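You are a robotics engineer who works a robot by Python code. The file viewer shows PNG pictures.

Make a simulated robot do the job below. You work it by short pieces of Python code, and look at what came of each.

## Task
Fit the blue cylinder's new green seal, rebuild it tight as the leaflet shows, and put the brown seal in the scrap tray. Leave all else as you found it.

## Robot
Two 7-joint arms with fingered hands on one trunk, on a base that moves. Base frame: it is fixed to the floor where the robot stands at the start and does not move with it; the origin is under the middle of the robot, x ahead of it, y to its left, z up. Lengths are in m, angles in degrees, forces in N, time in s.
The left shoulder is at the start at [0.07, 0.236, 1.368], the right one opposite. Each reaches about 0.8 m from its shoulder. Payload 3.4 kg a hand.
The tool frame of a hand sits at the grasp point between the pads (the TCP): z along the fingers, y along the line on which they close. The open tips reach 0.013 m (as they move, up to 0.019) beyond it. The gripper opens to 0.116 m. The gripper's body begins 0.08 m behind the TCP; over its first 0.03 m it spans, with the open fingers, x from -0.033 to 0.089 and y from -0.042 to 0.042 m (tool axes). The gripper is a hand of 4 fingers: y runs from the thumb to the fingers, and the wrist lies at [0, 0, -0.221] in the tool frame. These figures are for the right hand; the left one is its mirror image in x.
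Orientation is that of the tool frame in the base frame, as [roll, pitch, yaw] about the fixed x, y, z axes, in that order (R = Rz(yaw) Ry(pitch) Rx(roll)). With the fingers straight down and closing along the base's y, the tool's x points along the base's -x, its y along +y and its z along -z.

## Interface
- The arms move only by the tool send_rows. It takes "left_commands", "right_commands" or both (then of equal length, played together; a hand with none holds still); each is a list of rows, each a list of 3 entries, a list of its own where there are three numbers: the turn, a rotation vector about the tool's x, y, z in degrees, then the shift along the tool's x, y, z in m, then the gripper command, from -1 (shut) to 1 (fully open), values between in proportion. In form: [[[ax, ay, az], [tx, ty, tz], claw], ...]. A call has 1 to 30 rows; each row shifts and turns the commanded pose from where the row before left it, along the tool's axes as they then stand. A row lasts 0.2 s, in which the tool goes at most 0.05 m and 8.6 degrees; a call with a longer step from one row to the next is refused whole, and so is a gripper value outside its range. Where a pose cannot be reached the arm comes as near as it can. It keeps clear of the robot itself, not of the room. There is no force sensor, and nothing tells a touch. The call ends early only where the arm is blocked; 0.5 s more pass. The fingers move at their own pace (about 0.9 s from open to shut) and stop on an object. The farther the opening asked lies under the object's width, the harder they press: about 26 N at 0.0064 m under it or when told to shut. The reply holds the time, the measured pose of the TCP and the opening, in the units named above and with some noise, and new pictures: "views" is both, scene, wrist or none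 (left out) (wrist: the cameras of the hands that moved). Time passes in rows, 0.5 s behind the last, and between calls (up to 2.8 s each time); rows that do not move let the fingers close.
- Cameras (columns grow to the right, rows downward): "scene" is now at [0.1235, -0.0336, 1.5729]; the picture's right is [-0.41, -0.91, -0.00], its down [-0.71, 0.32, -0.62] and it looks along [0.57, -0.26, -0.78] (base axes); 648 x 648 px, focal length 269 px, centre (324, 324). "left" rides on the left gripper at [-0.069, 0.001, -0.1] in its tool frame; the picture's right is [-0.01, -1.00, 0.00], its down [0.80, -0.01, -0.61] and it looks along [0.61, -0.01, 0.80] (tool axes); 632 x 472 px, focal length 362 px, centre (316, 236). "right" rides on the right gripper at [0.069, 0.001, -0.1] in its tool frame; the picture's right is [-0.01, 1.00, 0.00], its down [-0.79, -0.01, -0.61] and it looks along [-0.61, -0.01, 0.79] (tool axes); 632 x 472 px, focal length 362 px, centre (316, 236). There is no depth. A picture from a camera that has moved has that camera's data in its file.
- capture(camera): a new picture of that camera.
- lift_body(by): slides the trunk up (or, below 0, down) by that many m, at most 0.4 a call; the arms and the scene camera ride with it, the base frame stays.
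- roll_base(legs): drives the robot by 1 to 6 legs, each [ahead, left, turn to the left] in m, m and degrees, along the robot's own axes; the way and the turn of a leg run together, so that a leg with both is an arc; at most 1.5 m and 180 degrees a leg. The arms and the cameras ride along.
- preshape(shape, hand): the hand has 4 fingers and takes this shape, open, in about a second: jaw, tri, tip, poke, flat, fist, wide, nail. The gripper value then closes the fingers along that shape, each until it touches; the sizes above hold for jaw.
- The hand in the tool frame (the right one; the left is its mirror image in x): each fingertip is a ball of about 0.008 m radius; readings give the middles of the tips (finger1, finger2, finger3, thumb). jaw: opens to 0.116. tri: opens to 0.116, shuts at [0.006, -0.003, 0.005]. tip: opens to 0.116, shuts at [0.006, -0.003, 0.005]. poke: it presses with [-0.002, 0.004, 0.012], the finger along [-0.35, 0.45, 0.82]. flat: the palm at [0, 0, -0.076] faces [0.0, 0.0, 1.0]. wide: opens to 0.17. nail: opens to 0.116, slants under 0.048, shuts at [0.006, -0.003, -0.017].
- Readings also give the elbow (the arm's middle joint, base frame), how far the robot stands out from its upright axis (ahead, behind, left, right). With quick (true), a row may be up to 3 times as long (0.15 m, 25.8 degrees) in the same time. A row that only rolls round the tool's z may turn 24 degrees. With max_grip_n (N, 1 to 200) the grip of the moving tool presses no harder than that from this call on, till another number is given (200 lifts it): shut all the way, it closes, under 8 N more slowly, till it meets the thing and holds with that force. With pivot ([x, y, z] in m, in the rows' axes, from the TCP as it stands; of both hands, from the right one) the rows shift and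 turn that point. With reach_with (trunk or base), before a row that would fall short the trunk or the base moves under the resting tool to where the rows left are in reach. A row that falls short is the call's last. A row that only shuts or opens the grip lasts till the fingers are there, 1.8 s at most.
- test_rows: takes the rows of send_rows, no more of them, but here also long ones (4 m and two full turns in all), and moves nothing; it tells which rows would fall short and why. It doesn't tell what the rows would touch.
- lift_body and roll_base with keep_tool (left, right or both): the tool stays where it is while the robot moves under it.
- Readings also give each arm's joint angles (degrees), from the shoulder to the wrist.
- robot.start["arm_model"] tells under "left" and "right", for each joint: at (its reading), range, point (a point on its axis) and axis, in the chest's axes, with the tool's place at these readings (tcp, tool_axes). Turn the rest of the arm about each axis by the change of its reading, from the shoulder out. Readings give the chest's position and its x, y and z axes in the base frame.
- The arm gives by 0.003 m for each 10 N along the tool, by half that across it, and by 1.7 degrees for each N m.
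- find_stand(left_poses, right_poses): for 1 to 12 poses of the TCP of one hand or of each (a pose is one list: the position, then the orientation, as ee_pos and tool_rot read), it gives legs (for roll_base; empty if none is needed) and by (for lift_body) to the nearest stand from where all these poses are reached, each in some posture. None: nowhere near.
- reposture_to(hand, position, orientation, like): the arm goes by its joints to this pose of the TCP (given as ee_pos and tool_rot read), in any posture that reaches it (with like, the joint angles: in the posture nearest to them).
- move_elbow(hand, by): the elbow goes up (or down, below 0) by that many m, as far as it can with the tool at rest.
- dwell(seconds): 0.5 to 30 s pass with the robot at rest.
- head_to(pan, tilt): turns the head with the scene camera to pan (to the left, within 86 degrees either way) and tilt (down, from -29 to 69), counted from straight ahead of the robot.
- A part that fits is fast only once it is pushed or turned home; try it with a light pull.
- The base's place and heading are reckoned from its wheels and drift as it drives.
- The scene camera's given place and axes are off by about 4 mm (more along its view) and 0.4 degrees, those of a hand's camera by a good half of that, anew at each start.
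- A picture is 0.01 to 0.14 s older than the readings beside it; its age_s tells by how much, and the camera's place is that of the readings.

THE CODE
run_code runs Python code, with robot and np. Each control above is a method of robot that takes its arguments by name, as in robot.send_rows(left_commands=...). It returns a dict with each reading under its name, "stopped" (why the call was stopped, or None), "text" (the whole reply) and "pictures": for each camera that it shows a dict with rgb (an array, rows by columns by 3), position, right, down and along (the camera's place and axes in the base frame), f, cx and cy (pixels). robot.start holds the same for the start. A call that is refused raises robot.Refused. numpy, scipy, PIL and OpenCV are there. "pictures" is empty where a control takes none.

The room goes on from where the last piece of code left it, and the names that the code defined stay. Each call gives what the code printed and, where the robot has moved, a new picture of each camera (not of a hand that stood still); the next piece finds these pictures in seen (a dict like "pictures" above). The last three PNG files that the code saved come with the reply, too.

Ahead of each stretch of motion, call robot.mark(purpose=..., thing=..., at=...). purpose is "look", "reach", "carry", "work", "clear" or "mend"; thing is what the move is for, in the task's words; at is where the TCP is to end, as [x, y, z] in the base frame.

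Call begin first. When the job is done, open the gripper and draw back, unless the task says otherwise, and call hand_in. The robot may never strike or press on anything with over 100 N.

Request:
begin()

```text
The code runs in /workdir/runs/start0.
time_s: 0.0
left_ee_pos: [0.4107, -0.0075, 1.2824]
left_tool_rot: [179.9, -0.1, 179.9]
left_grip_width: 0.116
left_shape: jaw
left_fingertips: [[-0.0191, 0.0668, 0.0047], [0.0194, 0.0665, 0.005], [0.0194, -0.0665, 0.0048], [-0.0194, -0.066, 0.0057]]
left_joint angles: [105.0, 15.4, -82.3, 93.3, -74.7, 100.5, -9.7]
left_elbow: [0.3317, 0.2829, 1.4417]
right_ee_pos: [0.1835, -0.5751, 1.3261]
right_tool_rot: [180.0, -0.1, 179.9]
right_grip_width: 0.1163
right_shape: jaw
right_fingertips: [[0.0185, 0.0661, 0.0047], [-0.0195, 0.065, 0.0043], [-0.0192, -0.0663, 0.0053], [0.0196, -0.0657, 0.0044]]
right_joint angles: [127.3, 4.5, 76.5, 105.0, 51.7, 88.8, -23.6]
right_elbow: [0.2808, -0.2859, 1.5371]
trunk travel left (down, up): [-0.875, 0.065]
robot x, y, heading: [-0.0053, 0.0021, 0.1]
stands out: [0.507, 0.263, 0.339, 0.65]
chest position: [0.0029, -0.0023, 1.3689]
chest axes: [[1.0, 0.0, -0.0024], [0.0, 1.0, 0.0012], [0.0024, -0.0012, 1.0]]
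head pan, tilt: [-24.5, 51.3]
at 0 s; pictures: scene, right, left
```

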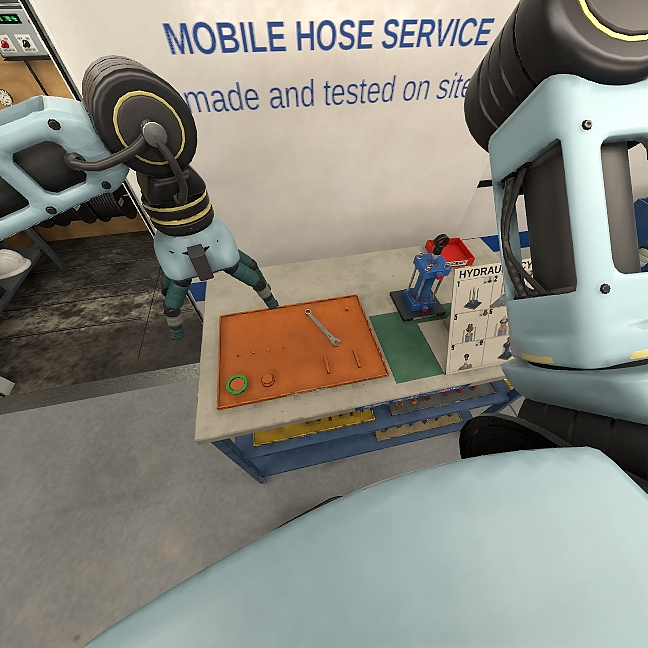

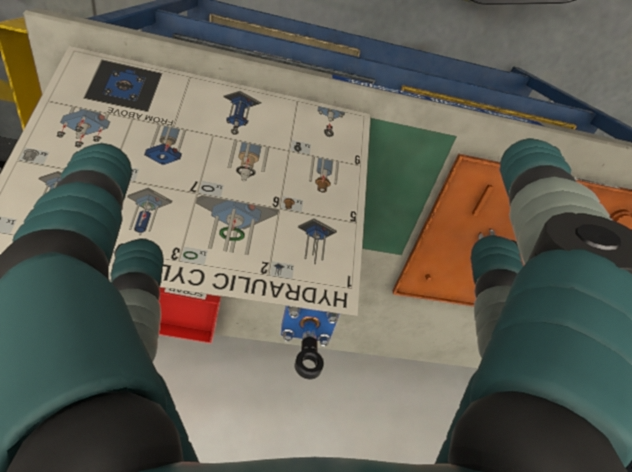

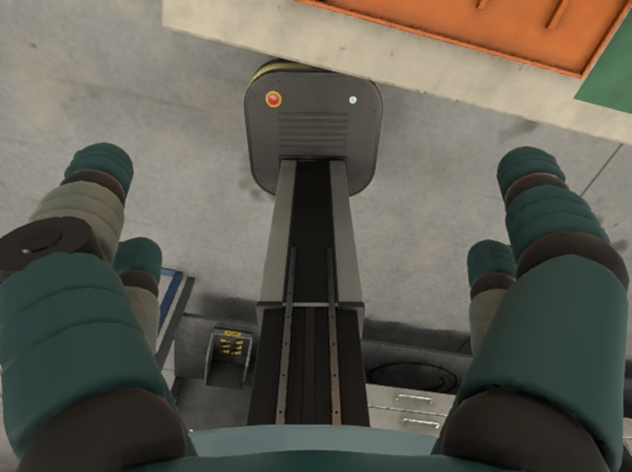

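```python
from PIL import Image
import json
S=robot.start
print({k:(v if k not in('pictures','text') else None) for k,v in S.items()})
for k,p in S['pictures'].items():
    print(k,{a:b for a,b in p.items() if a!='rgb'})
def crop(p,box,s,name,rot=0):
    im=Image.fromarray(p['rgb'] if isinstance(p,dict) else p).crop(box)
    im=im.resize((int(im.width*s),int(im.height*s)),Image.LANCZOS)
    if rot: im=im.rotate(rot,expand=True)
    im.save(name)
crop(S['pictures']['scene'],(190,210,540,450),4,'a.png')
crop(S['pictures']['right'],(0,30,400,390),3.5,'b.png',180)
```

```text
{'stopped': None, 'text': None, 'time_s': 0.0, 'left_ee_pos': [0.4107, -0.0075, 1.2824], 'left_tool_rot': [179.9, -0.1, 179.9], 'left_grip_width': 0.116, 'left_shape': 'jaw', 'left_fingertips': [[-0.0191, 0.0668, 0.0047], [0.0194, 0.0665, 0.005], [0.0194, -0.0665, 0.0048], [-0.0194, -0.066, 0.0057]], 'left_joint angles': [105.0, 15.4, -82.3, 93.3, -74.7, 100.5, -9.7], 'left_elbow': [0.3317, 0.2829, 1.4417], 'right_ee_pos': [0.1835, -0.5751, 1.3261], 'right_tool_rot': [180.0, -0.1, 179.9], 'right_grip_width': 0.1163, 'right_shape': 'jaw', 'right_fingertips': [[0.0185, 0.0661, 0.0047], [-0.0195, 0.065, 0.0043], [-0.0192, -0.0663, 0.0053], [0.0196, -0.0657, 0.0044]], 'right_joint angles': [127.3, 4.5, 76.5, 105.0, 51.7, 88.8, -23.6], 'right_elbow': [0.2808, -0.2859, 1.5371], 'trunk travel left (down, up)': [-0.875, 0.065], 'robot x, y, heading': [-0.0053, 0.0021, 0.1], 'stands out': [0.507, 0.263, 0.339, 0.65], 'chest position': [0.0029, -0.0023, 1.3689], 'chest axes': [[1.0, 0.0, -0.0024], [0.0, 1.0, 0.0012], [0.0024, -0.0012, 1.0]], 'head pan, tilt': [-24.5, 51.3], 'pictures': None, 'arm_model': {'left': {'at': [104.99, 15.4, -82.29, 93.31, -74.72, 100.51, -9.68], 'range': [[-66.0, 170.0], [-23.0, 147.0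], [-147.0, 147.0], [2.0, 144.0], [-164.0, 164.0], [-115.0, 115.0], [-172.0, 172.0]], 'point': [[0.0666, 0.1709, 0.0], [0.0666, 0.2378, 0.0], [0.143, 0.2596, 0.0206], [0.3275, 0.2831, 0.0744], [0.3705, 0.195, 0.0998], [0.4045, -0.005, 0.1379], [0.4047, -0.005, 0.0829]], 'axis': [[0.0, -1.0, 0.0012], [-0.2609, 0.0012, 0.9654], [-0.9307, -0.2658, -0.2513], [0.293, -0.1306, -0.9472], [-0.1648, 0.9689, -0.1845], [0.9857, 0.1683, 0.0035], [-0.0038, 0.0015, 1.0]], 'slides': [False, False, False, False, False, False, False], 'tcp': [0.4053, -0.0053, -0.0835], 'tool_axes': [[-1.0, -0.0002, -0.0038], [-0.0002, 1.0, -0.0015], [0.0038, -0.0015, -1.0]]}, 'right': {'at': [127.33, 4.48, 76.48, 105.01, 51.72, 88.78, -23.64], 'range': [[-66.0, 170.0], [-23.0, 147.0], [-147.0, 147.0], [2.0, 144.0], [-164.0, 164.0], [-115.0, 115.0], [-172.0, 172.0]], 'point': [[0.0666, -0.1675, 0.0005], [0.0666, -0.2344, 0.0005], [0.1316, -0.2407, 0.0503], [0.2772, -0.2833, 0.1705], [0.2588, -0.3816, 0.1862], [0.1761, -0.5707, 0.1819], [0.1763, -0.5708, 0.1269]], 'axis': [[0.0, -1.0, 0.0012], [0.6083, -0.001, -0.7937], [0.7913, -0.0773, 0.6066], [0.577, -0.2341, -0.7825], [-0.4006, -0.916, -0.0213], [0.9162, -0.4007, 0.0038], [0.0035, -0.0015, -1.0]], 'slides': [False, False, False, False, False, False, False], 'tcp': [0.1769, -0.571, -0.0396], 'tool_axes': [[-1.0, -0.0003, -0.0035], [-0.0002, 1.0, -0.0015], [0.0035, -0.0015, -1.0]]}}}
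scene {'position': array([ 0.1235, -0.0336,  1.5729]), 'right': array([-4.140e-01, -9.103e-01, -1.000e-04]), 'down': array([-0.7119,  0.3238, -0.6232]), 'along': array([ 0.5673, -0.2579, -0.7821]), 'f': 269.1, 'cx': 324.0, 'cy': 324.0, 'age_s': 0.024}
right {'position': array([ 0.1131, -0.5739,  1.426 ]), 'right': array([0.0093, 1.    , 0.0021]), 'down': array([ 0.7957, -0.0087,  0.6056]), 'along': array([ 0.6056, -0.004 , -0.7957]), 'f': 362.4, 'cx': 316.0, 'cy': 236.0, 'age_s': 0.032}
left {'position': array([ 0.4793, -0.0079,  1.3817]), 'right': array([ 8.7e-03, -1.0e+00, -5.0e-04]), 'down': array([-0.7926, -0.0073,  0.6096]), 'along': array([-0.6096, -0.0049, -0.7926]), 'f': 362.4, 'cx': 316.0, 'cy': 236.0, 'age_s': 0.036}
at 0 s; pictures: a.png, b.png
```

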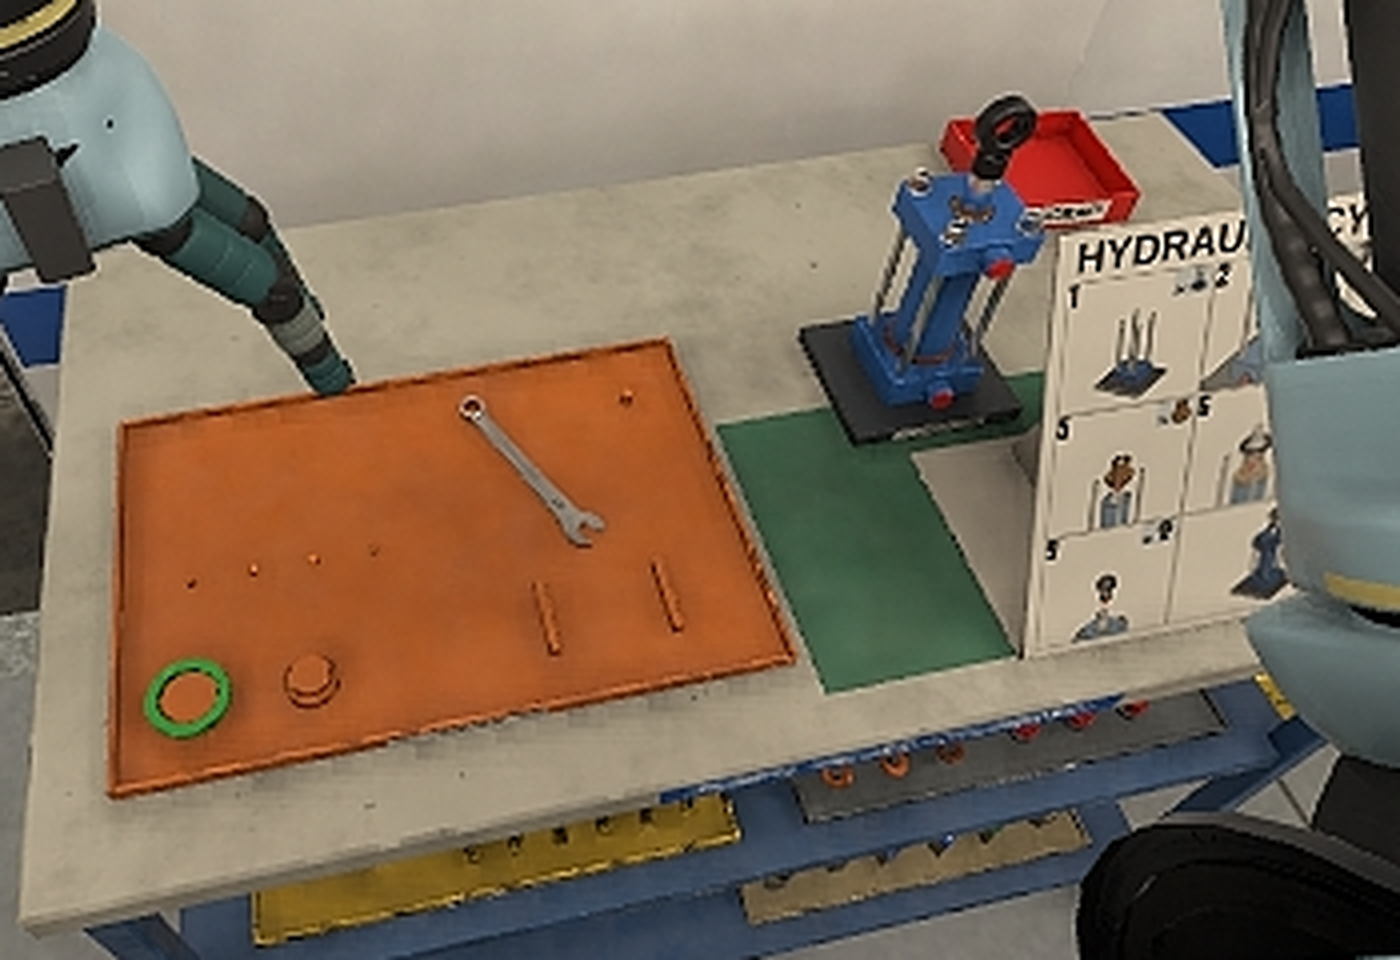

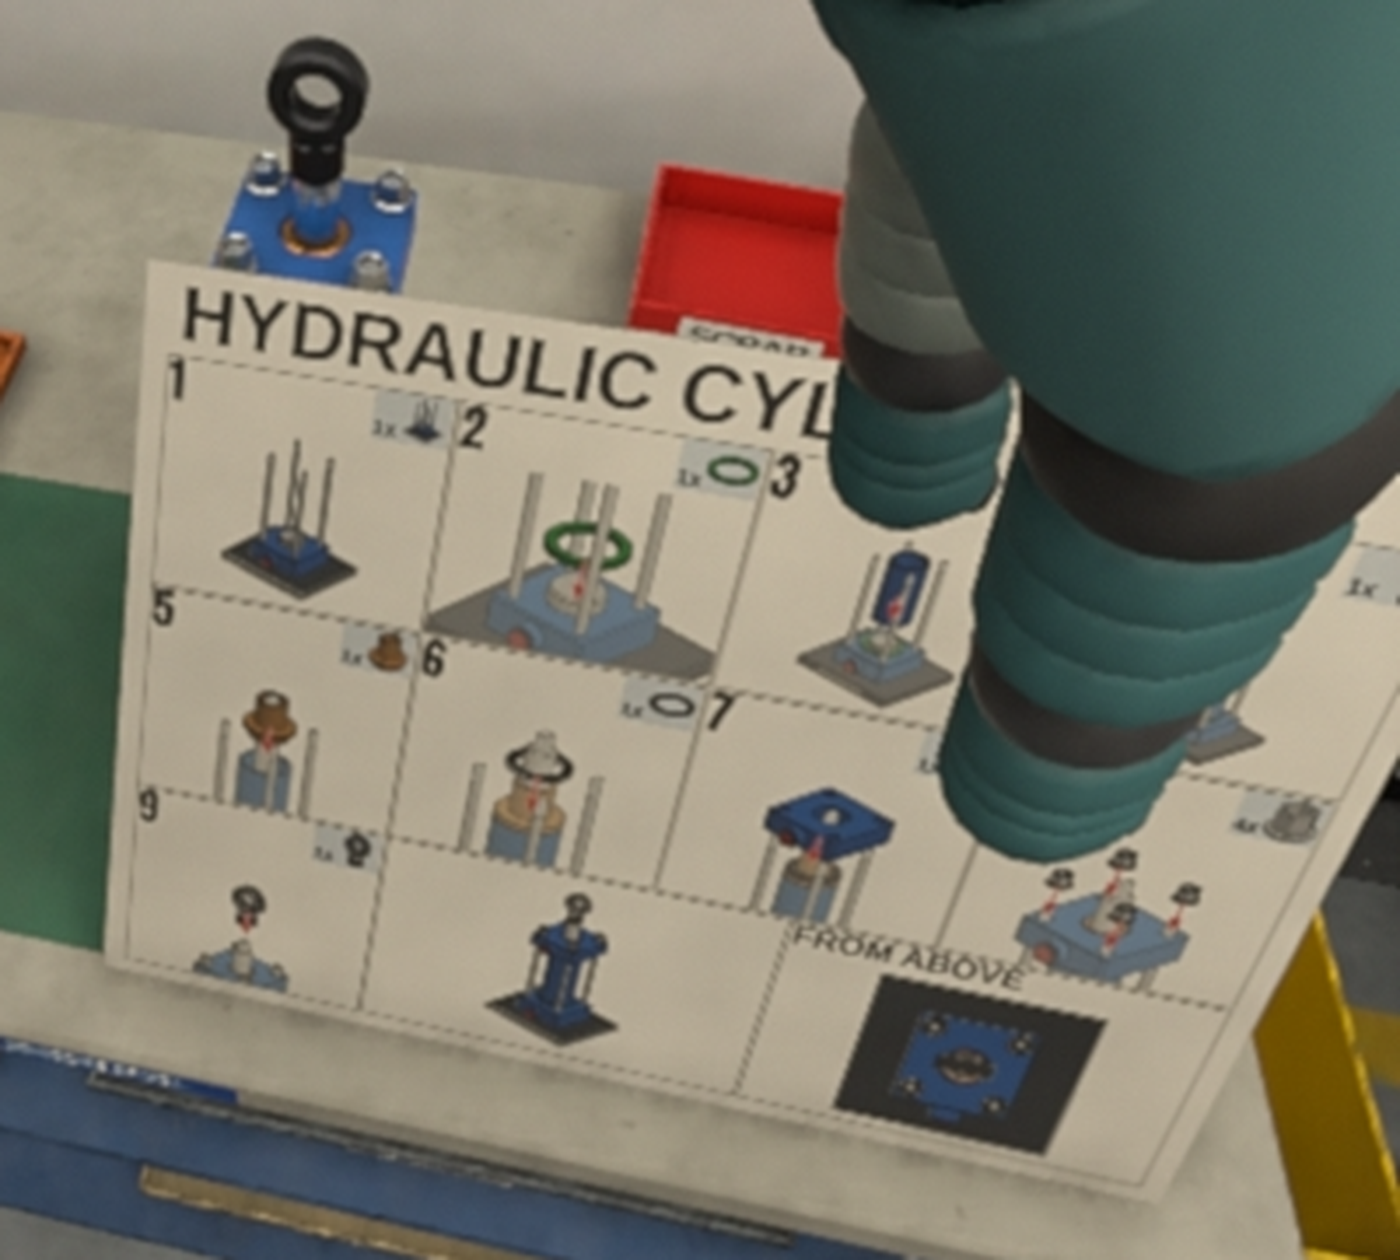

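```python
from scipy.spatial.transform import Rotation as Rot
import cv2
np.set_printoptions(precision=4,suppress=True)
def cap(c,n=1):
    ps=[robot.capture(camera=c)['pictures'][c] for i in range(n)]
    p=dict(ps[-1])
    if n>1:
        p['rgb']=np.mean([q['rgb'].astype(float) for q in ps],0).round().astype(np.uint8)
        for k in('position','right','down','along'): p[k]=np.mean([q[k] for q in ps],0)
    return p
def ray(p,u,v):
    d=np.array(p['along'])+np.array(p['right'])*(u-p['cx'])/p['f']+np.array(p['down'])*(v-p['cy'])/p['f']
    return np.array(p['position']),d/np.linalg.norm(d)
def onz(p,u,v,z):
    o,d=ray(p,u,v); return o+d*(z-o[2])/d[2]
def proj(p,X):
    d=np.array(X,float)-p['position']; z=d@p['along']
    return np.stack([p['cx']+p['f']*(d@p['right'])/z,p['cy']+p['f']*(d@p['down'])/z],-1)
def tri(*obs):
    A=np.zeros((3,3));b=np.zeros(3);rs=[]
    for p,u,v in obs:
        o,d=ray(p,u,v);M=np.eye(3)-np.outer(d,d);A+=M;b+=M@o;rs.append((o,M))
    X=np.linalg.solve(A,b)
    return X,[round(float(np.linalg.norm(M@(X-o))),4) for o,M in rs]
r=robot.capture(camera='scene'); print(r['text'])
s0=cap('scene',4); r0=cap('right',4); l0=cap('left',2)
crop(s0,(380,220,500,340),10,'a.png')
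crop(r0,(0,40,380,330),4,'b.png',180)
crop(s0,(205,280,405,420),7,'c.png')
```

```text
taken
at 0 s; pictures: a.png, b.png, c.png
```

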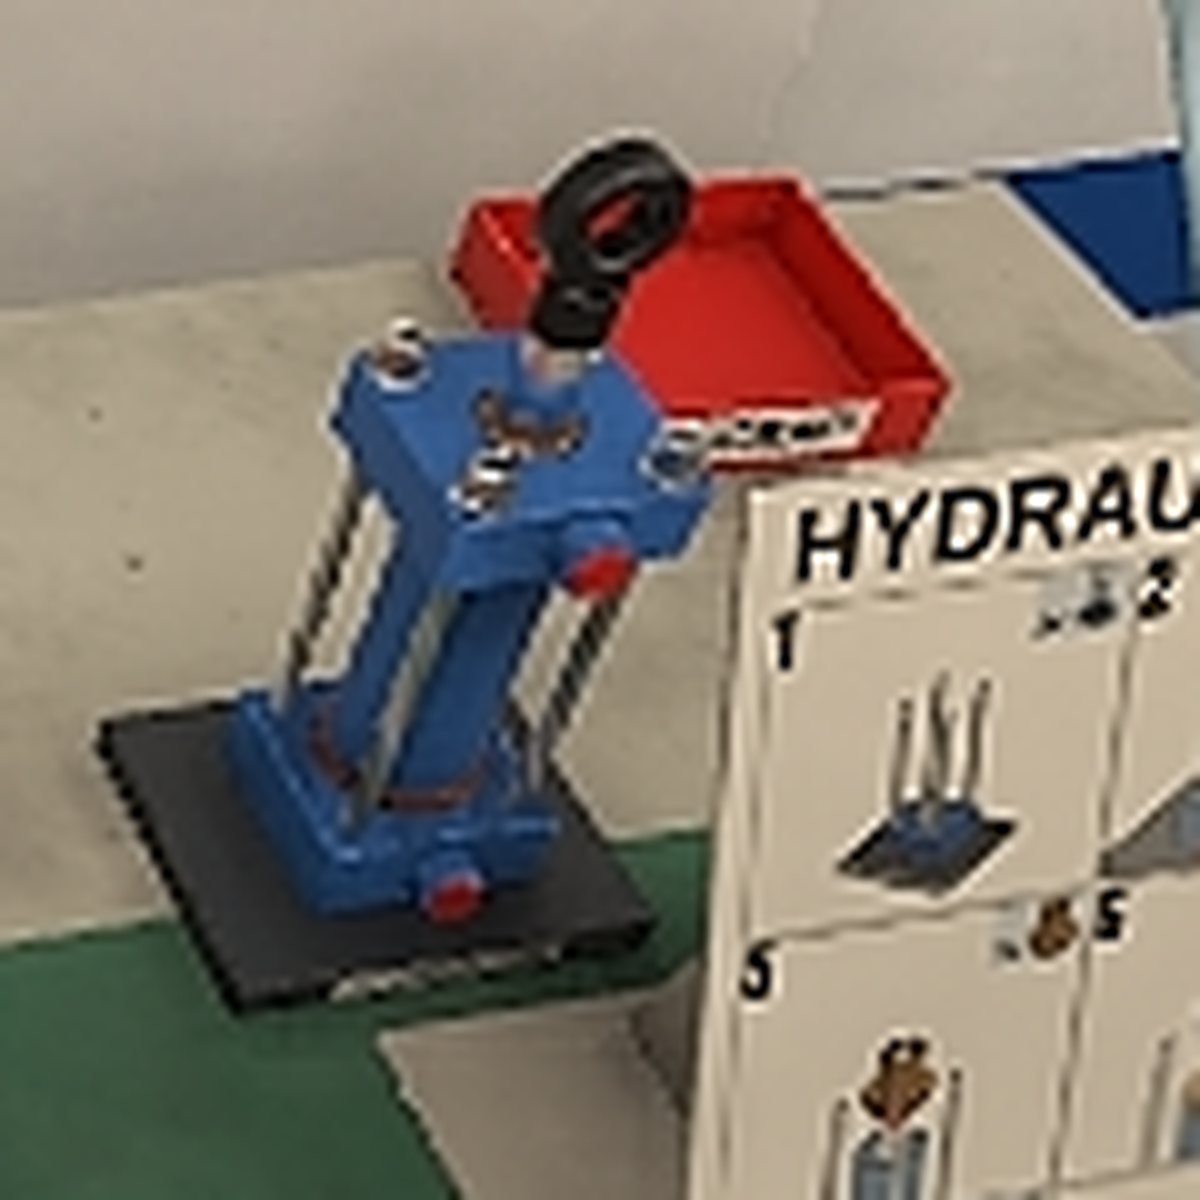

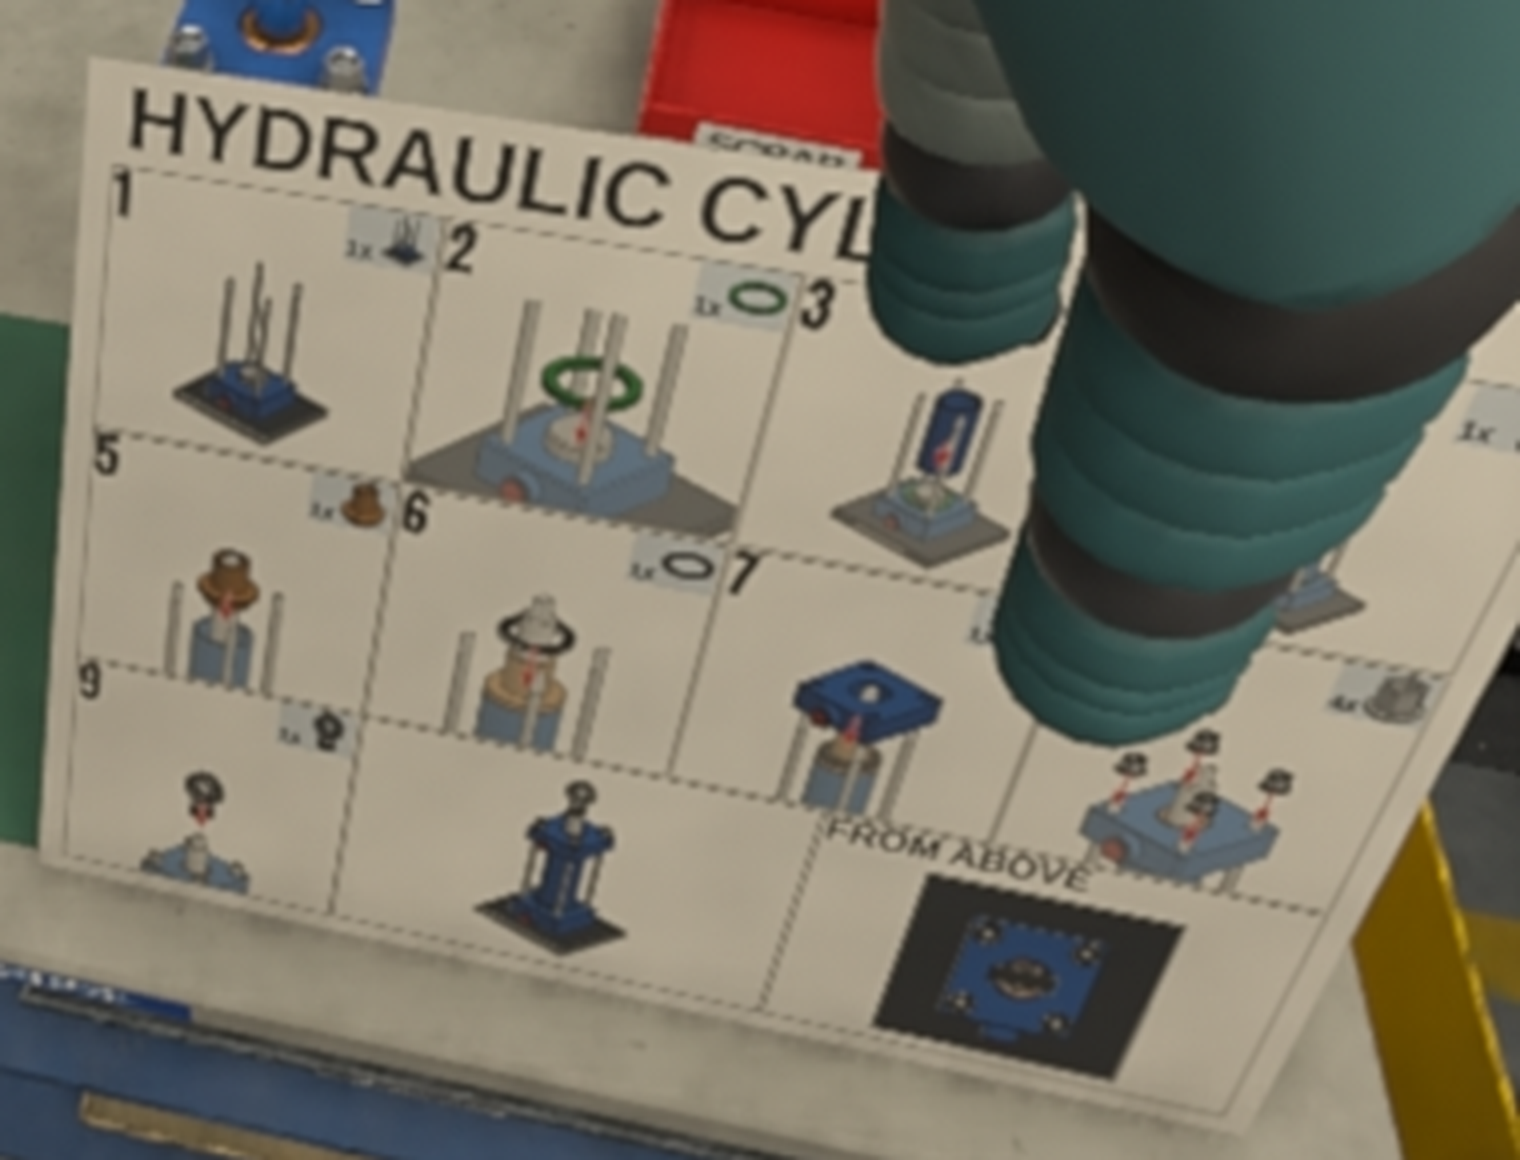

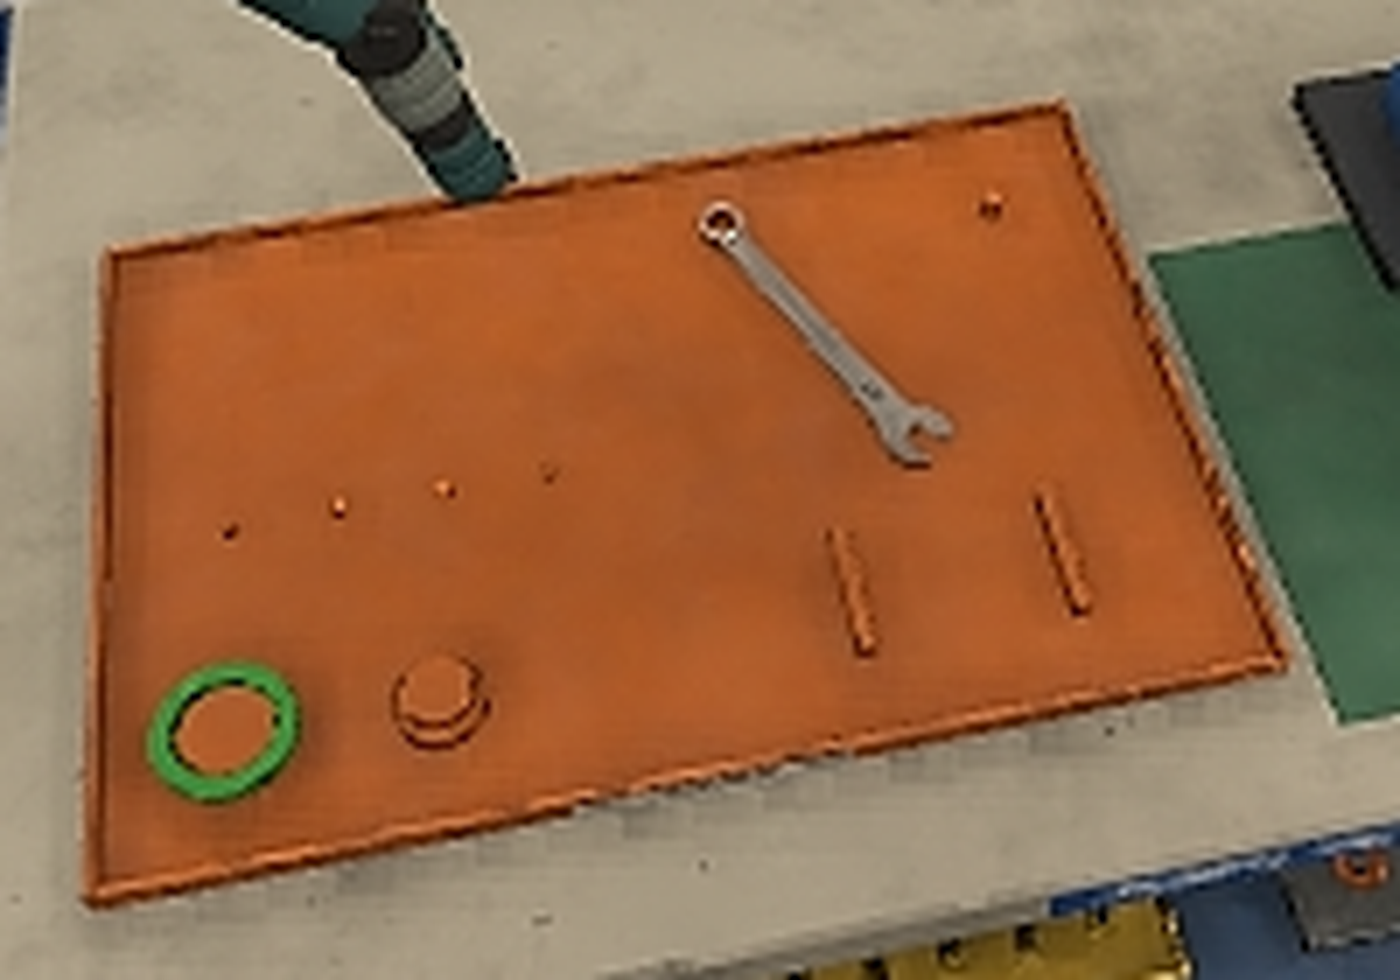

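```python
crop(r0,(260,120,520,390),5,'b.png')
crop(l0,(280,0,632,140),4,'c.png')
crop(s0,(190,220,530,450),4,'a.png')
```

```text
at 0 s; pictures: b.png, c.png, a.png
```

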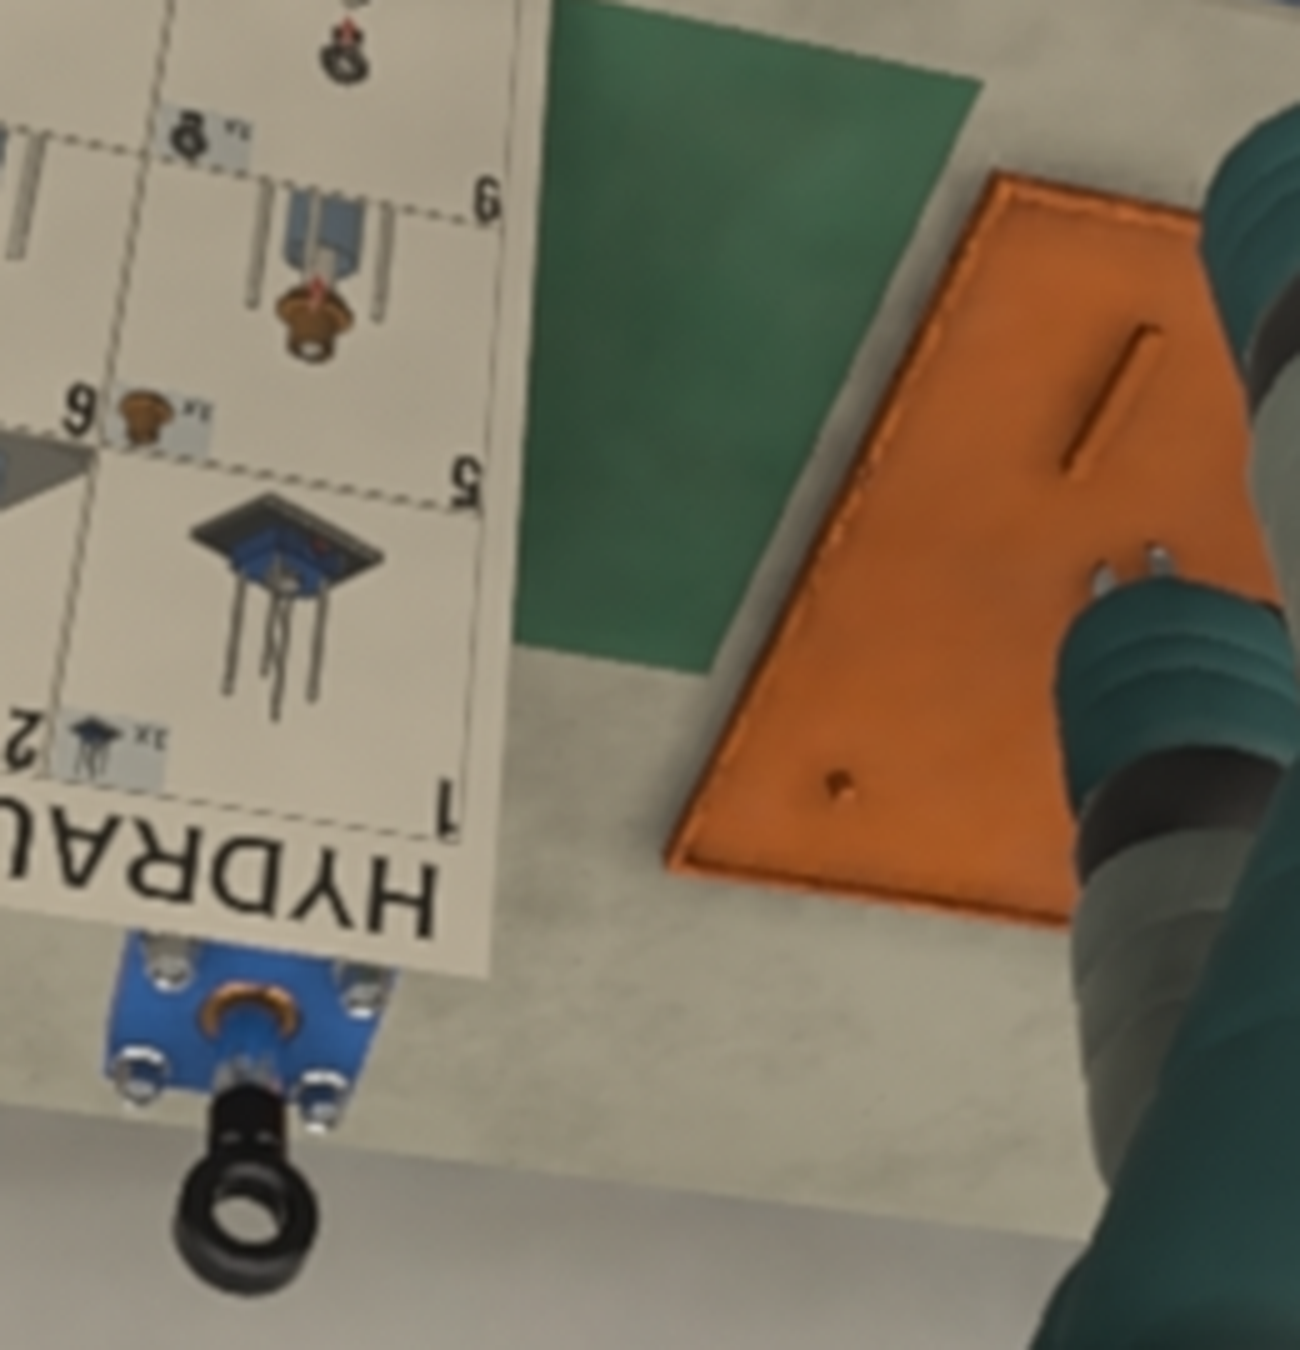

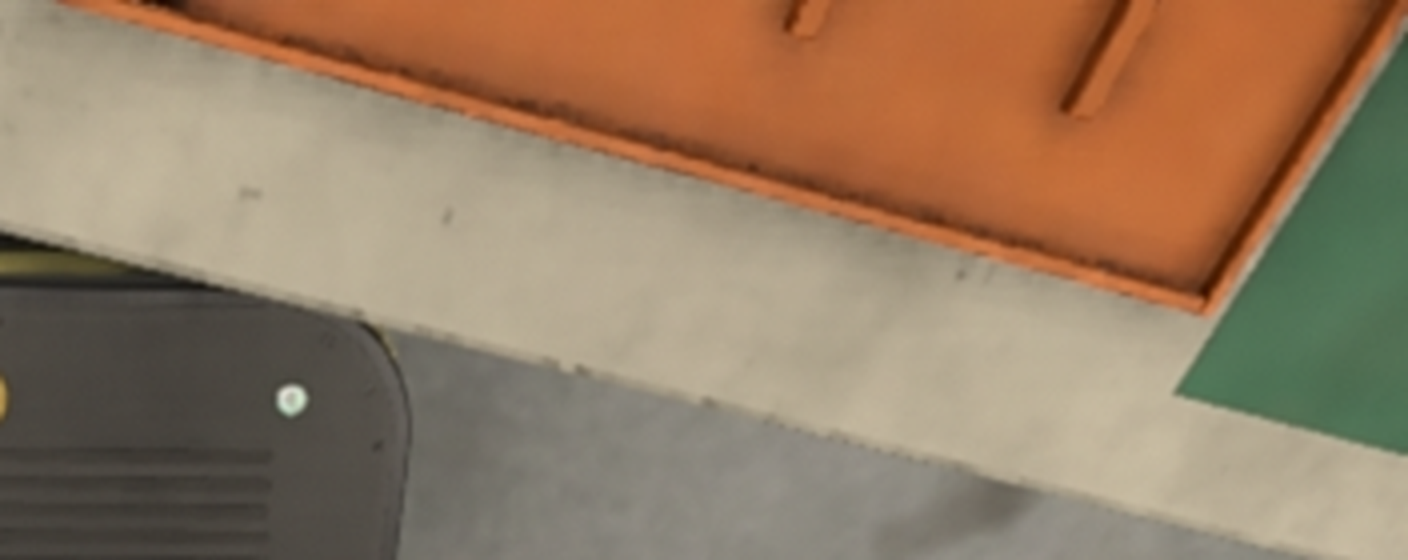

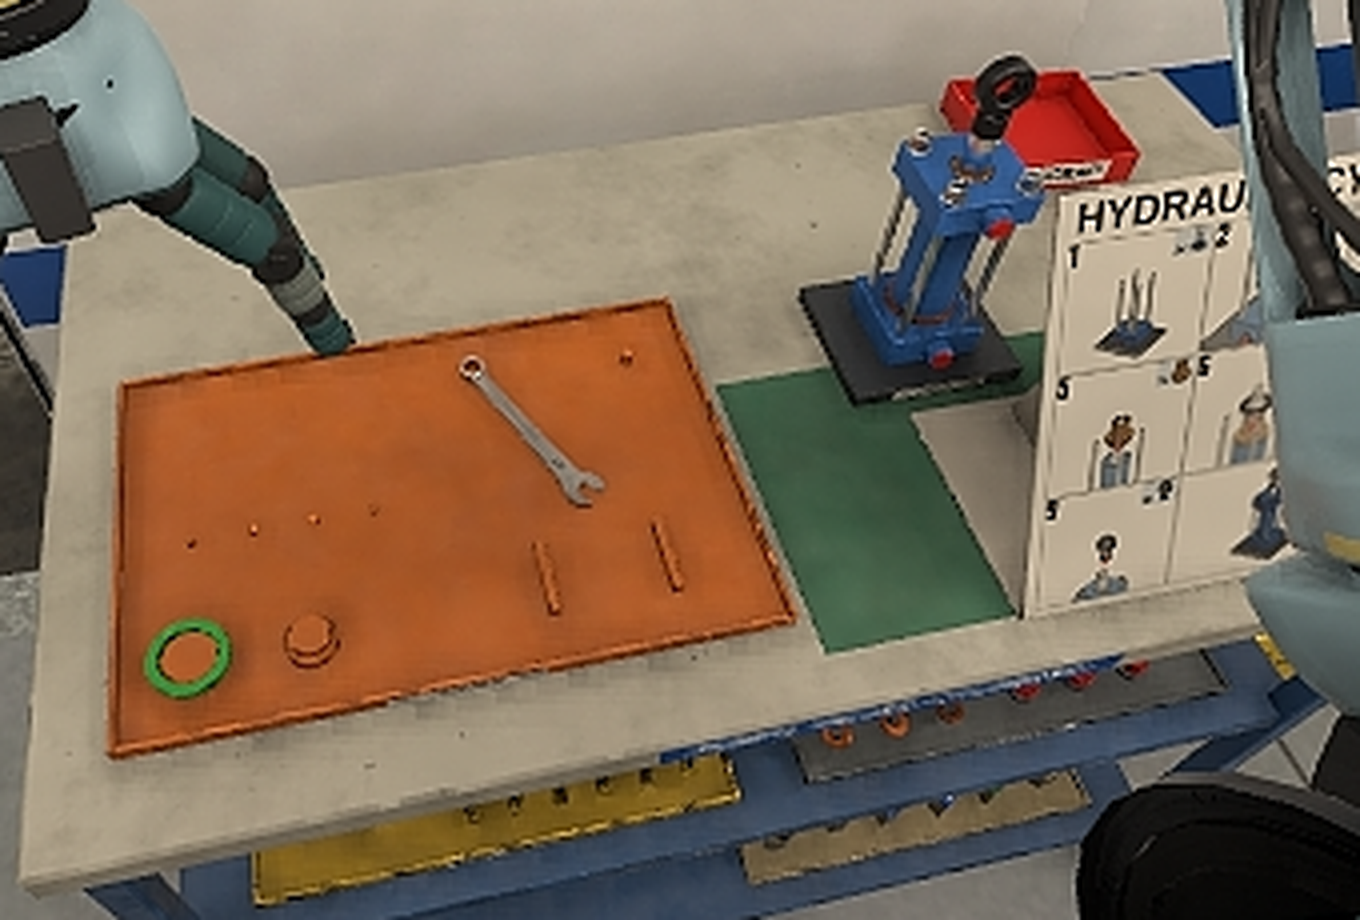

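```python
def A(x,y): return (s0,190+x/4,220+y/4)
def B(x,y): return (r0,260+x/5,120+y/5)
def C(x,y): return (l0,280+x/4,y/4)
print('mat FL',tri(A(826,652),B(984,82),C(1175,395)))
print('mat BL',tri(A(718,387),B(708,673)))
print('tray FR',tri(A(794,622),B(997,172),C(1208,314)))
print('tray BR',tri(A(667,298),B(668,868)))
print('leaflet TL',tri(A(1059,194),B(489,977)))
print('eye',tri(A(1006,84),B(246,1218)))
print('nut BL',tri(A(920,142),B(322,1098)))
print('nut FL',tri(A(955,192),B(362,990)))
print('nut FR',tri(A(1030,184),B(170,962)))
print('gland',tri(A(972,170),B(250,1015)))
print('peg',tri(A(626,357),B(840,785)))
```

```text
mat FL (array([ 0.3372, -0.3543,  0.888 ]), [0.0092, 0.0056, 0.0048])
mat BL (array([ 0.5813, -0.4093,  0.8837]), [0.0061, 0.0061])
tray FR (array([ 0.3642, -0.3461,  0.8949]), [0.0086, 0.0057, 0.0038])
tray BR (array([ 0.6816, -0.4147,  0.8935]), [0.0065, 0.0065])
leaflet TL (array([ 0.4513, -0.5281,  1.1464]), [0.0057, 0.0057])
eye (array([ 0.5666, -0.5882,  1.1342]), [0.0056, 0.0056])
nut BL (array([ 0.6015, -0.5654,  1.0685]), [0.006, 0.006])
nut FL (array([ 0.5453, -0.5533,  1.0697]), [0.0045, 0.0045])
nut FR (array([ 0.5325, -0.6106,  1.0681]), [0.0037, 0.0037])
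gland (array([ 0.566 , -0.5877,  1.0624]), [0.0049, 0.0049])
peg (array([ 0.6347, -0.3501,  0.8931]), [0.0068, 0.0068])
at 0 s; pictures: none, as the robot has not moved
```

```python
th=np.radians(-12.6); U=np.array([np.cos(th),np.sin(th),0]); V=np.array([-np.sin(th),np.cos(th),0])
def uv(X): return np.array([X@U,X@V,X[2]])
for n,(x,y,z) in dict(benchFL=(22,880,.886),benchBL=(75,215,.886),benchBR=(1160,73,.886),trayFL=(110,755,.895),trayBL=(122,383,.895),trayFR=(794,622,.895),trayBR=(667,298,.895),green=(187,658,.9),boss=(311,637,.9),p1=(192,543,.893),p2=(253,529,.893),p3=(314,520,.893),p4=(375,511,.893),peye=(626,357,.893),spR=(471,369,.893),spO=(585,490,.893),r1a=(540,543,.895),r1b=(555,610,.895),r2a=(659,520,.895),r2b=(677,588,.895),scrapFR=(1138,152,.92),scrapBR=(1077,72,.92),scrapBL=(950,80,.92),leafBL=(1025,617,.886),plateFL=(855,398,.896),plateBL=(800,290,.896),plateFR=(1022,368,.896)).items():
    X=onz(*A(x,y),z); print(n,X,uv(X))
for z in(0.15,0.25,0.35):
    print('base',z,onz(l0,316,58,z),onz(l0,245,110,z),onz(l0,383,110,z),onz(l0,316,200,z))
print('leaflet corners (right cam)',uv(onz(r0,369,114,.886)),uv(onz(r0,70,47,.886)))
```

```text
benchFL [0.423  0.1732 0.886 ] [0.375  0.2613 0.886 ]
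benchBL [1.029  0.0402 0.886 ] [0.9955 0.2637 0.886 ]
benchBR [ 0.7758 -1.0798  0.886 ] [ 0.9926 -0.8845  0.886 ]
trayFL [0.4748 0.108  0.895 ] [0.4398 0.209  0.895 ]
trayBL [0.7884 0.0395 0.895 ] [0.7608 0.2106 0.895 ]
trayFR [ 0.3731 -0.345   0.895 ] [ 0.4393 -0.2554  0.895 ]
trayBR [ 0.6885 -0.4175  0.895 ] [ 0.763  -0.2572  0.895 ]
green [0.5186 0.0467 0.9   ] [0.4959 0.1587 0.9   ]
boss [ 0.4989 -0.0344  0.9   ] [0.4944 0.0752 0.9   ]
p1 [0.6127 0.023  0.893 ] [0.5929 0.1561 0.893 ]
p2 [ 0.606  -0.0212  0.893 ] [0.596  0.1115 0.893 ]
p3 [ 0.5948 -0.065   0.893 ] [0.5947 0.0663 0.893 ]
p4 [ 0.5835 -0.1093  0.893 ] [0.5933 0.0207 0.893 ]
peye [ 0.6432 -0.3534  0.893 ] [ 0.7048 -0.2045  0.893 ]
spR [ 0.685  -0.2291  0.893 ] [ 0.7184 -0.0742  0.893 ]
spO [ 0.5352 -0.262   0.893 ] [ 0.5794 -0.1389  0.893 ]
r1a [ 0.5052 -0.2103  0.895 ] [ 0.5389 -0.0951  0.895 ]
r1b [ 0.4507 -0.197   0.895 ] [ 0.4828 -0.094   0.895 ]
r2a [ 0.4866 -0.2997  0.895 ] [ 0.5403 -0.1863  0.895 ]
r2b [ 0.4305 -0.2838  0.895 ] [ 0.4821 -0.183   0.895 ]
scrapFR [ 0.653  -0.9118  0.92  ] [ 0.8362 -0.7473  0.92  ]
scrapBR [ 0.7806 -0.9507  0.92  ] [ 0.9692 -0.7575  0.92  ]
scrapBL [ 0.8238 -0.8215  0.92  ] [ 0.9832 -0.622   0.92  ]
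leafBL [ 0.3118 -0.5007  0.886 ] [ 0.4135 -0.4206  0.886 ]
plateFL [ 0.5239 -0.5012  0.896 ] [ 0.6206 -0.3748  0.896 ]
plateBL [ 0.6476 -0.529   0.896 ] [ 0.7474 -0.375   0.896 ]
plateFR [ 0.4933 -0.6468  0.896 ] [ 0.6225 -0.5236  0.896 ]
base 0.15 [ 0.2308 -0.0094  0.15  ] [0.0676 0.2294 0.15  ] [ 0.0718 -0.2375  0.15  ] [-0.2871 -0.0139  0.15  ]
base 0.25 [ 0.251  -0.0093  0.25  ] [0.101  0.2102 0.25  ] [ 0.1048 -0.2188  0.25  ] [-0.2249 -0.0134  0.25  ]
base 0.35 [ 0.2712 -0.0091  0.35  ] [0.1345 0.1909 0.35  ] [ 0.1379 -0.2002  0.35  ] [-0.1627 -0.0129  0.35  ]
leaflet corners (right cam) [ 0.3973 -0.4189  0.886 ] [ 0.3946 -0.8371  0.886 ]
at 0 s; pictures: none, as the robot has not moved
```

```python
crop(s0,(185,360,545,510),4,'a.png')
crop(l0,(220,20,420,220),5,'b.png')
crop(r0,(0,0,632,160),2.4,'c.png')
print(uv(onz(s0,264,484,0)))
```

```text
[0.4016 0.2477 0.    ]
at 0 s; pictures: a.png, b.png, c.png
```

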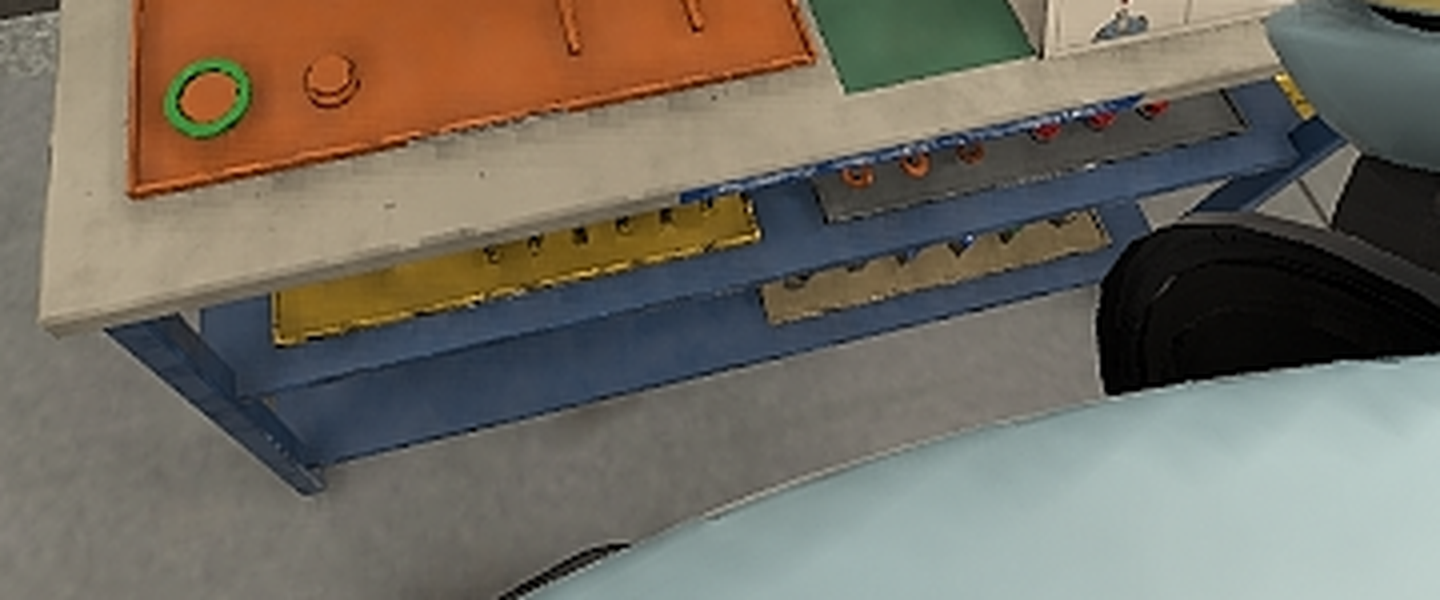

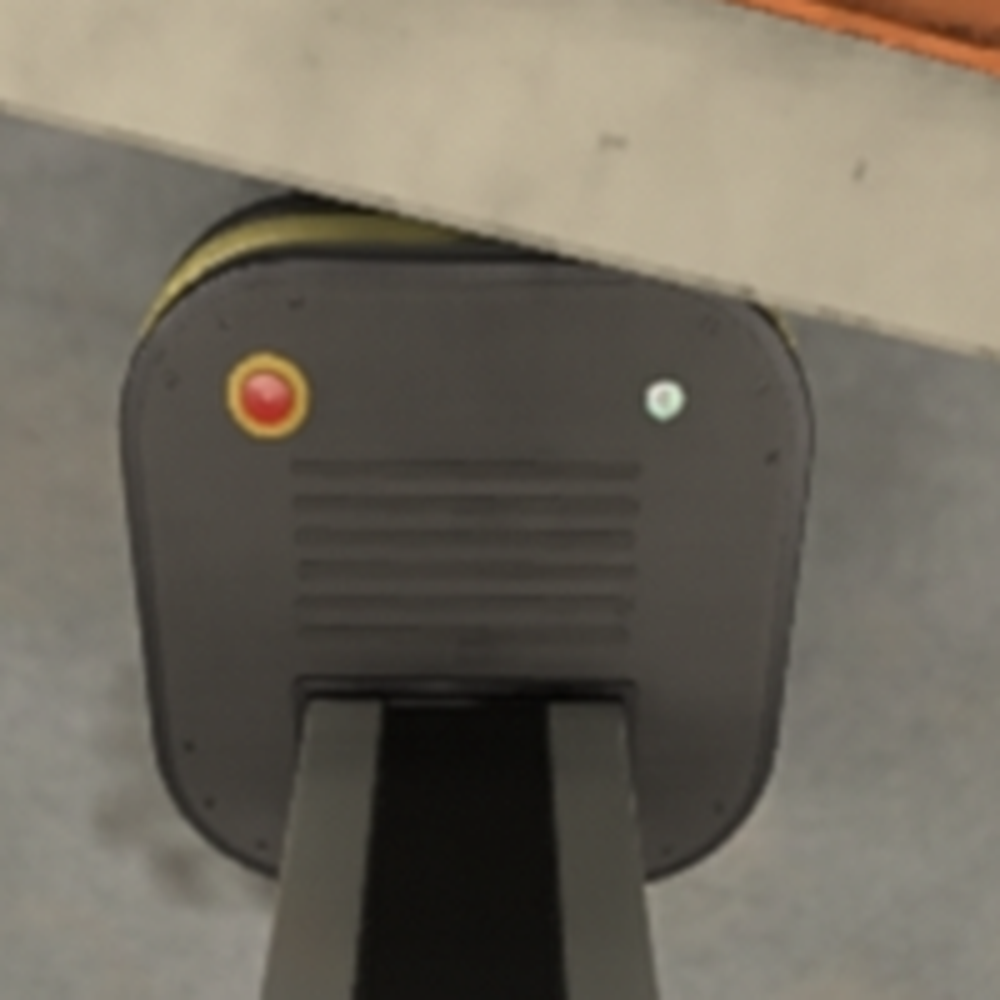

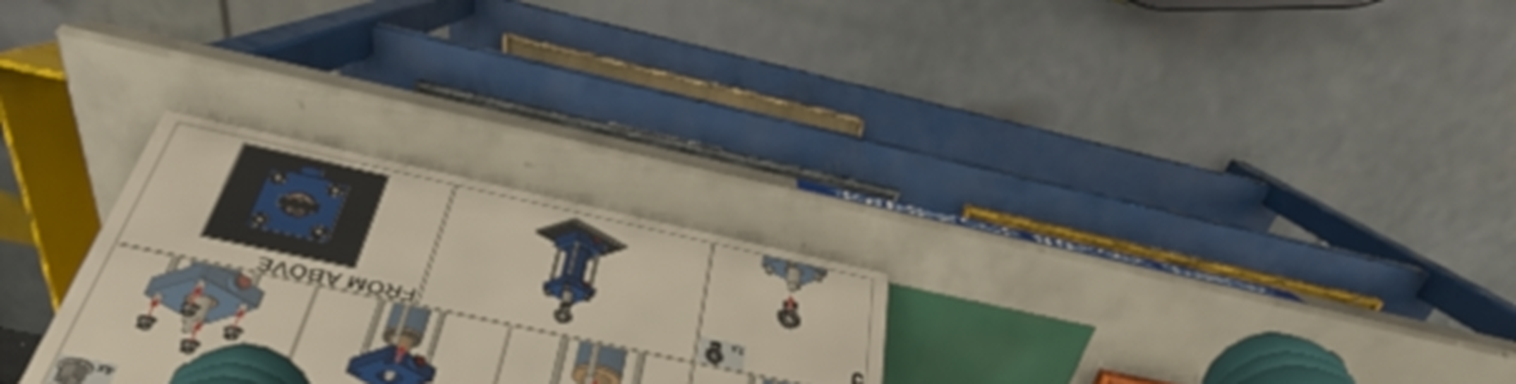

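```python
def A2(x,y): return (s0,185+x/4,360+y/4)
def R2(x,y): return (r0,x/2.4,y/2.4)
X,e=tri(A2(320,467),R2(1262,182)); print('low shelf left corner',uv(X),e)
X,e=tri(A2(772,323),R2(862,120)); print('low tray corner',uv(X),e)
X,e=tri(A2(240,398),R2(1425,270)); print('mid shelf corner',uv(X),e)
for z in(0,.03,.06,.1): print(z,onz(*R2(1260,10),z),onz(l0,220+300/5,20+192/5,z))
from scipy.optimize import least_squares
AM=S['arm_model']
def fk(hand,q,full=False):
    m=AM[hand]; R=np.eye(3); t=np.zeros(3); pts=[]
    for i in range(7):
        a=np.array(m['axis'][i]);a=a/np.linalg.norm(a);p=np.array(m['point'][i])
        pts.append(R@p+t)
        Ri=Rot.from_rotvec(a*np.radians(q[i]-m['at'][i])).as_matrix()
        t=R@(p-Ri@p)+t; R=R@Ri
    P=R@np.array(m['tcp'])+t; RR=R@np.array(m['tool_axes']).T
    return (P,RR,np.array(pts)) if full else (P,RR)
P,RR,pts=fk('right',AM['right']['at'],True)
print(P,RR,np.linalg.norm(pts[3]-pts[1]),np.linalg.norm(pts[5]-pts[3]))
for e in(2,20,40,60,90,144):
    q=list(AM['right']['at']);q[3]=e
    P,RR,pts=fk('right',q,True);print(e,np.linalg.norm(pts[5]-pts[1]))
```

```text
low shelf left corner [0.3965 0.2159 0.1461] [0.0083, 0.0083]
low tray corner [ 0.437  -0.3499  0.1562] [0.0093, 0.0093]
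mid shelf corner [0.3979 0.2275 0.5008] [0.0085, 0.0085]
0 [0.2361 0.1238 0.    ] [0.1982 0.1162 0.    ]
0.03 [0.2335 0.1091 0.03  ] [0.2043 0.1135 0.03  ]
0.06 [0.2309 0.0945 0.06  ] [0.2104 0.1108 0.06  ]
0.1 [0.2275 0.0749 0.1   ] [0.2185 0.1072 0.1   ]
[ 0.1769 -0.571  -0.0396] [[-1.     -0.0002  0.0035]
 [-0.0003  1.     -0.0015]
 [-0.0035 -0.0015 -1.    ]] 0.27503376156392145 0.30487690958811553
2 0.5779715140968528
20 0.5782774059048077
40 0.561973726812251
60 0.5286465350454431
90 0.44911210461955536
144 0.23462688288538655
at 0 s; pictures: none, as the robot has not moved
```

```python
robot.mark(purpose='reach',thing='blue cylinder (stand at the bench)',at=[0.265,-0.738,1.326])
r=robot.roll_base(legs=[[0.082,-0.163,0]])
print(r['text'])
print(robot.capture(camera='right').keys())
```

```text
time_s: 2.4
left_ee_pos: [0.4904, -0.1656, 1.2829]
left_tool_rot: [-180.0, -0.1, 179.9]
left_grip_width: 0.116
left_shape: jaw
left_fingertips: [[-0.0191, 0.0668, 0.0047], [0.0194, 0.0665, 0.005], [0.0194, -0.0665, 0.0048], [-0.0194, -0.066, 0.0057]]
left_joint angles: [105.0, 15.4, -82.3, 93.3, -74.7, 100.6, -9.7]
left_elbow: [0.4119, 0.1192, 1.441]
right_ee_pos: [0.2622, -0.7318, 1.3273]
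right_tool_rot: [-179.9, -0.1, 179.9]
right_grip_width: 0.1163
right_shape: jaw
right_fingertips: [[0.0185, 0.0661, 0.0047], [-0.0195, 0.065, 0.0043], [-0.0192, -0.0663, 0.0053], [0.0196, -0.0657, 0.0044]]
right_joint angles: [127.3, 4.5, 76.4, 105.0, 51.7, 88.8, -23.7]
right_elbow: [0.3615, -0.4445, 1.5396]
trunk travel left (down, up): [-0.875, 0.065]
robot x, y, heading: [0.082, -0.1578, 0.3]
stands out: [0.506, 0.263, 0.341, 0.648]
chest position: [0.0818, -0.1589, 1.3676]
chest axes: [[1.0, -0.0009, -0.002], [0.0009, 1.0, 0.0001], [0.002, -0.0001, 1.0]]
head pan, tilt: [-24.5, 51.3]
dict_keys(['stopped', 'text', 'taken', 'pictures'])
at 2 s; pictures: scene, right, left
```

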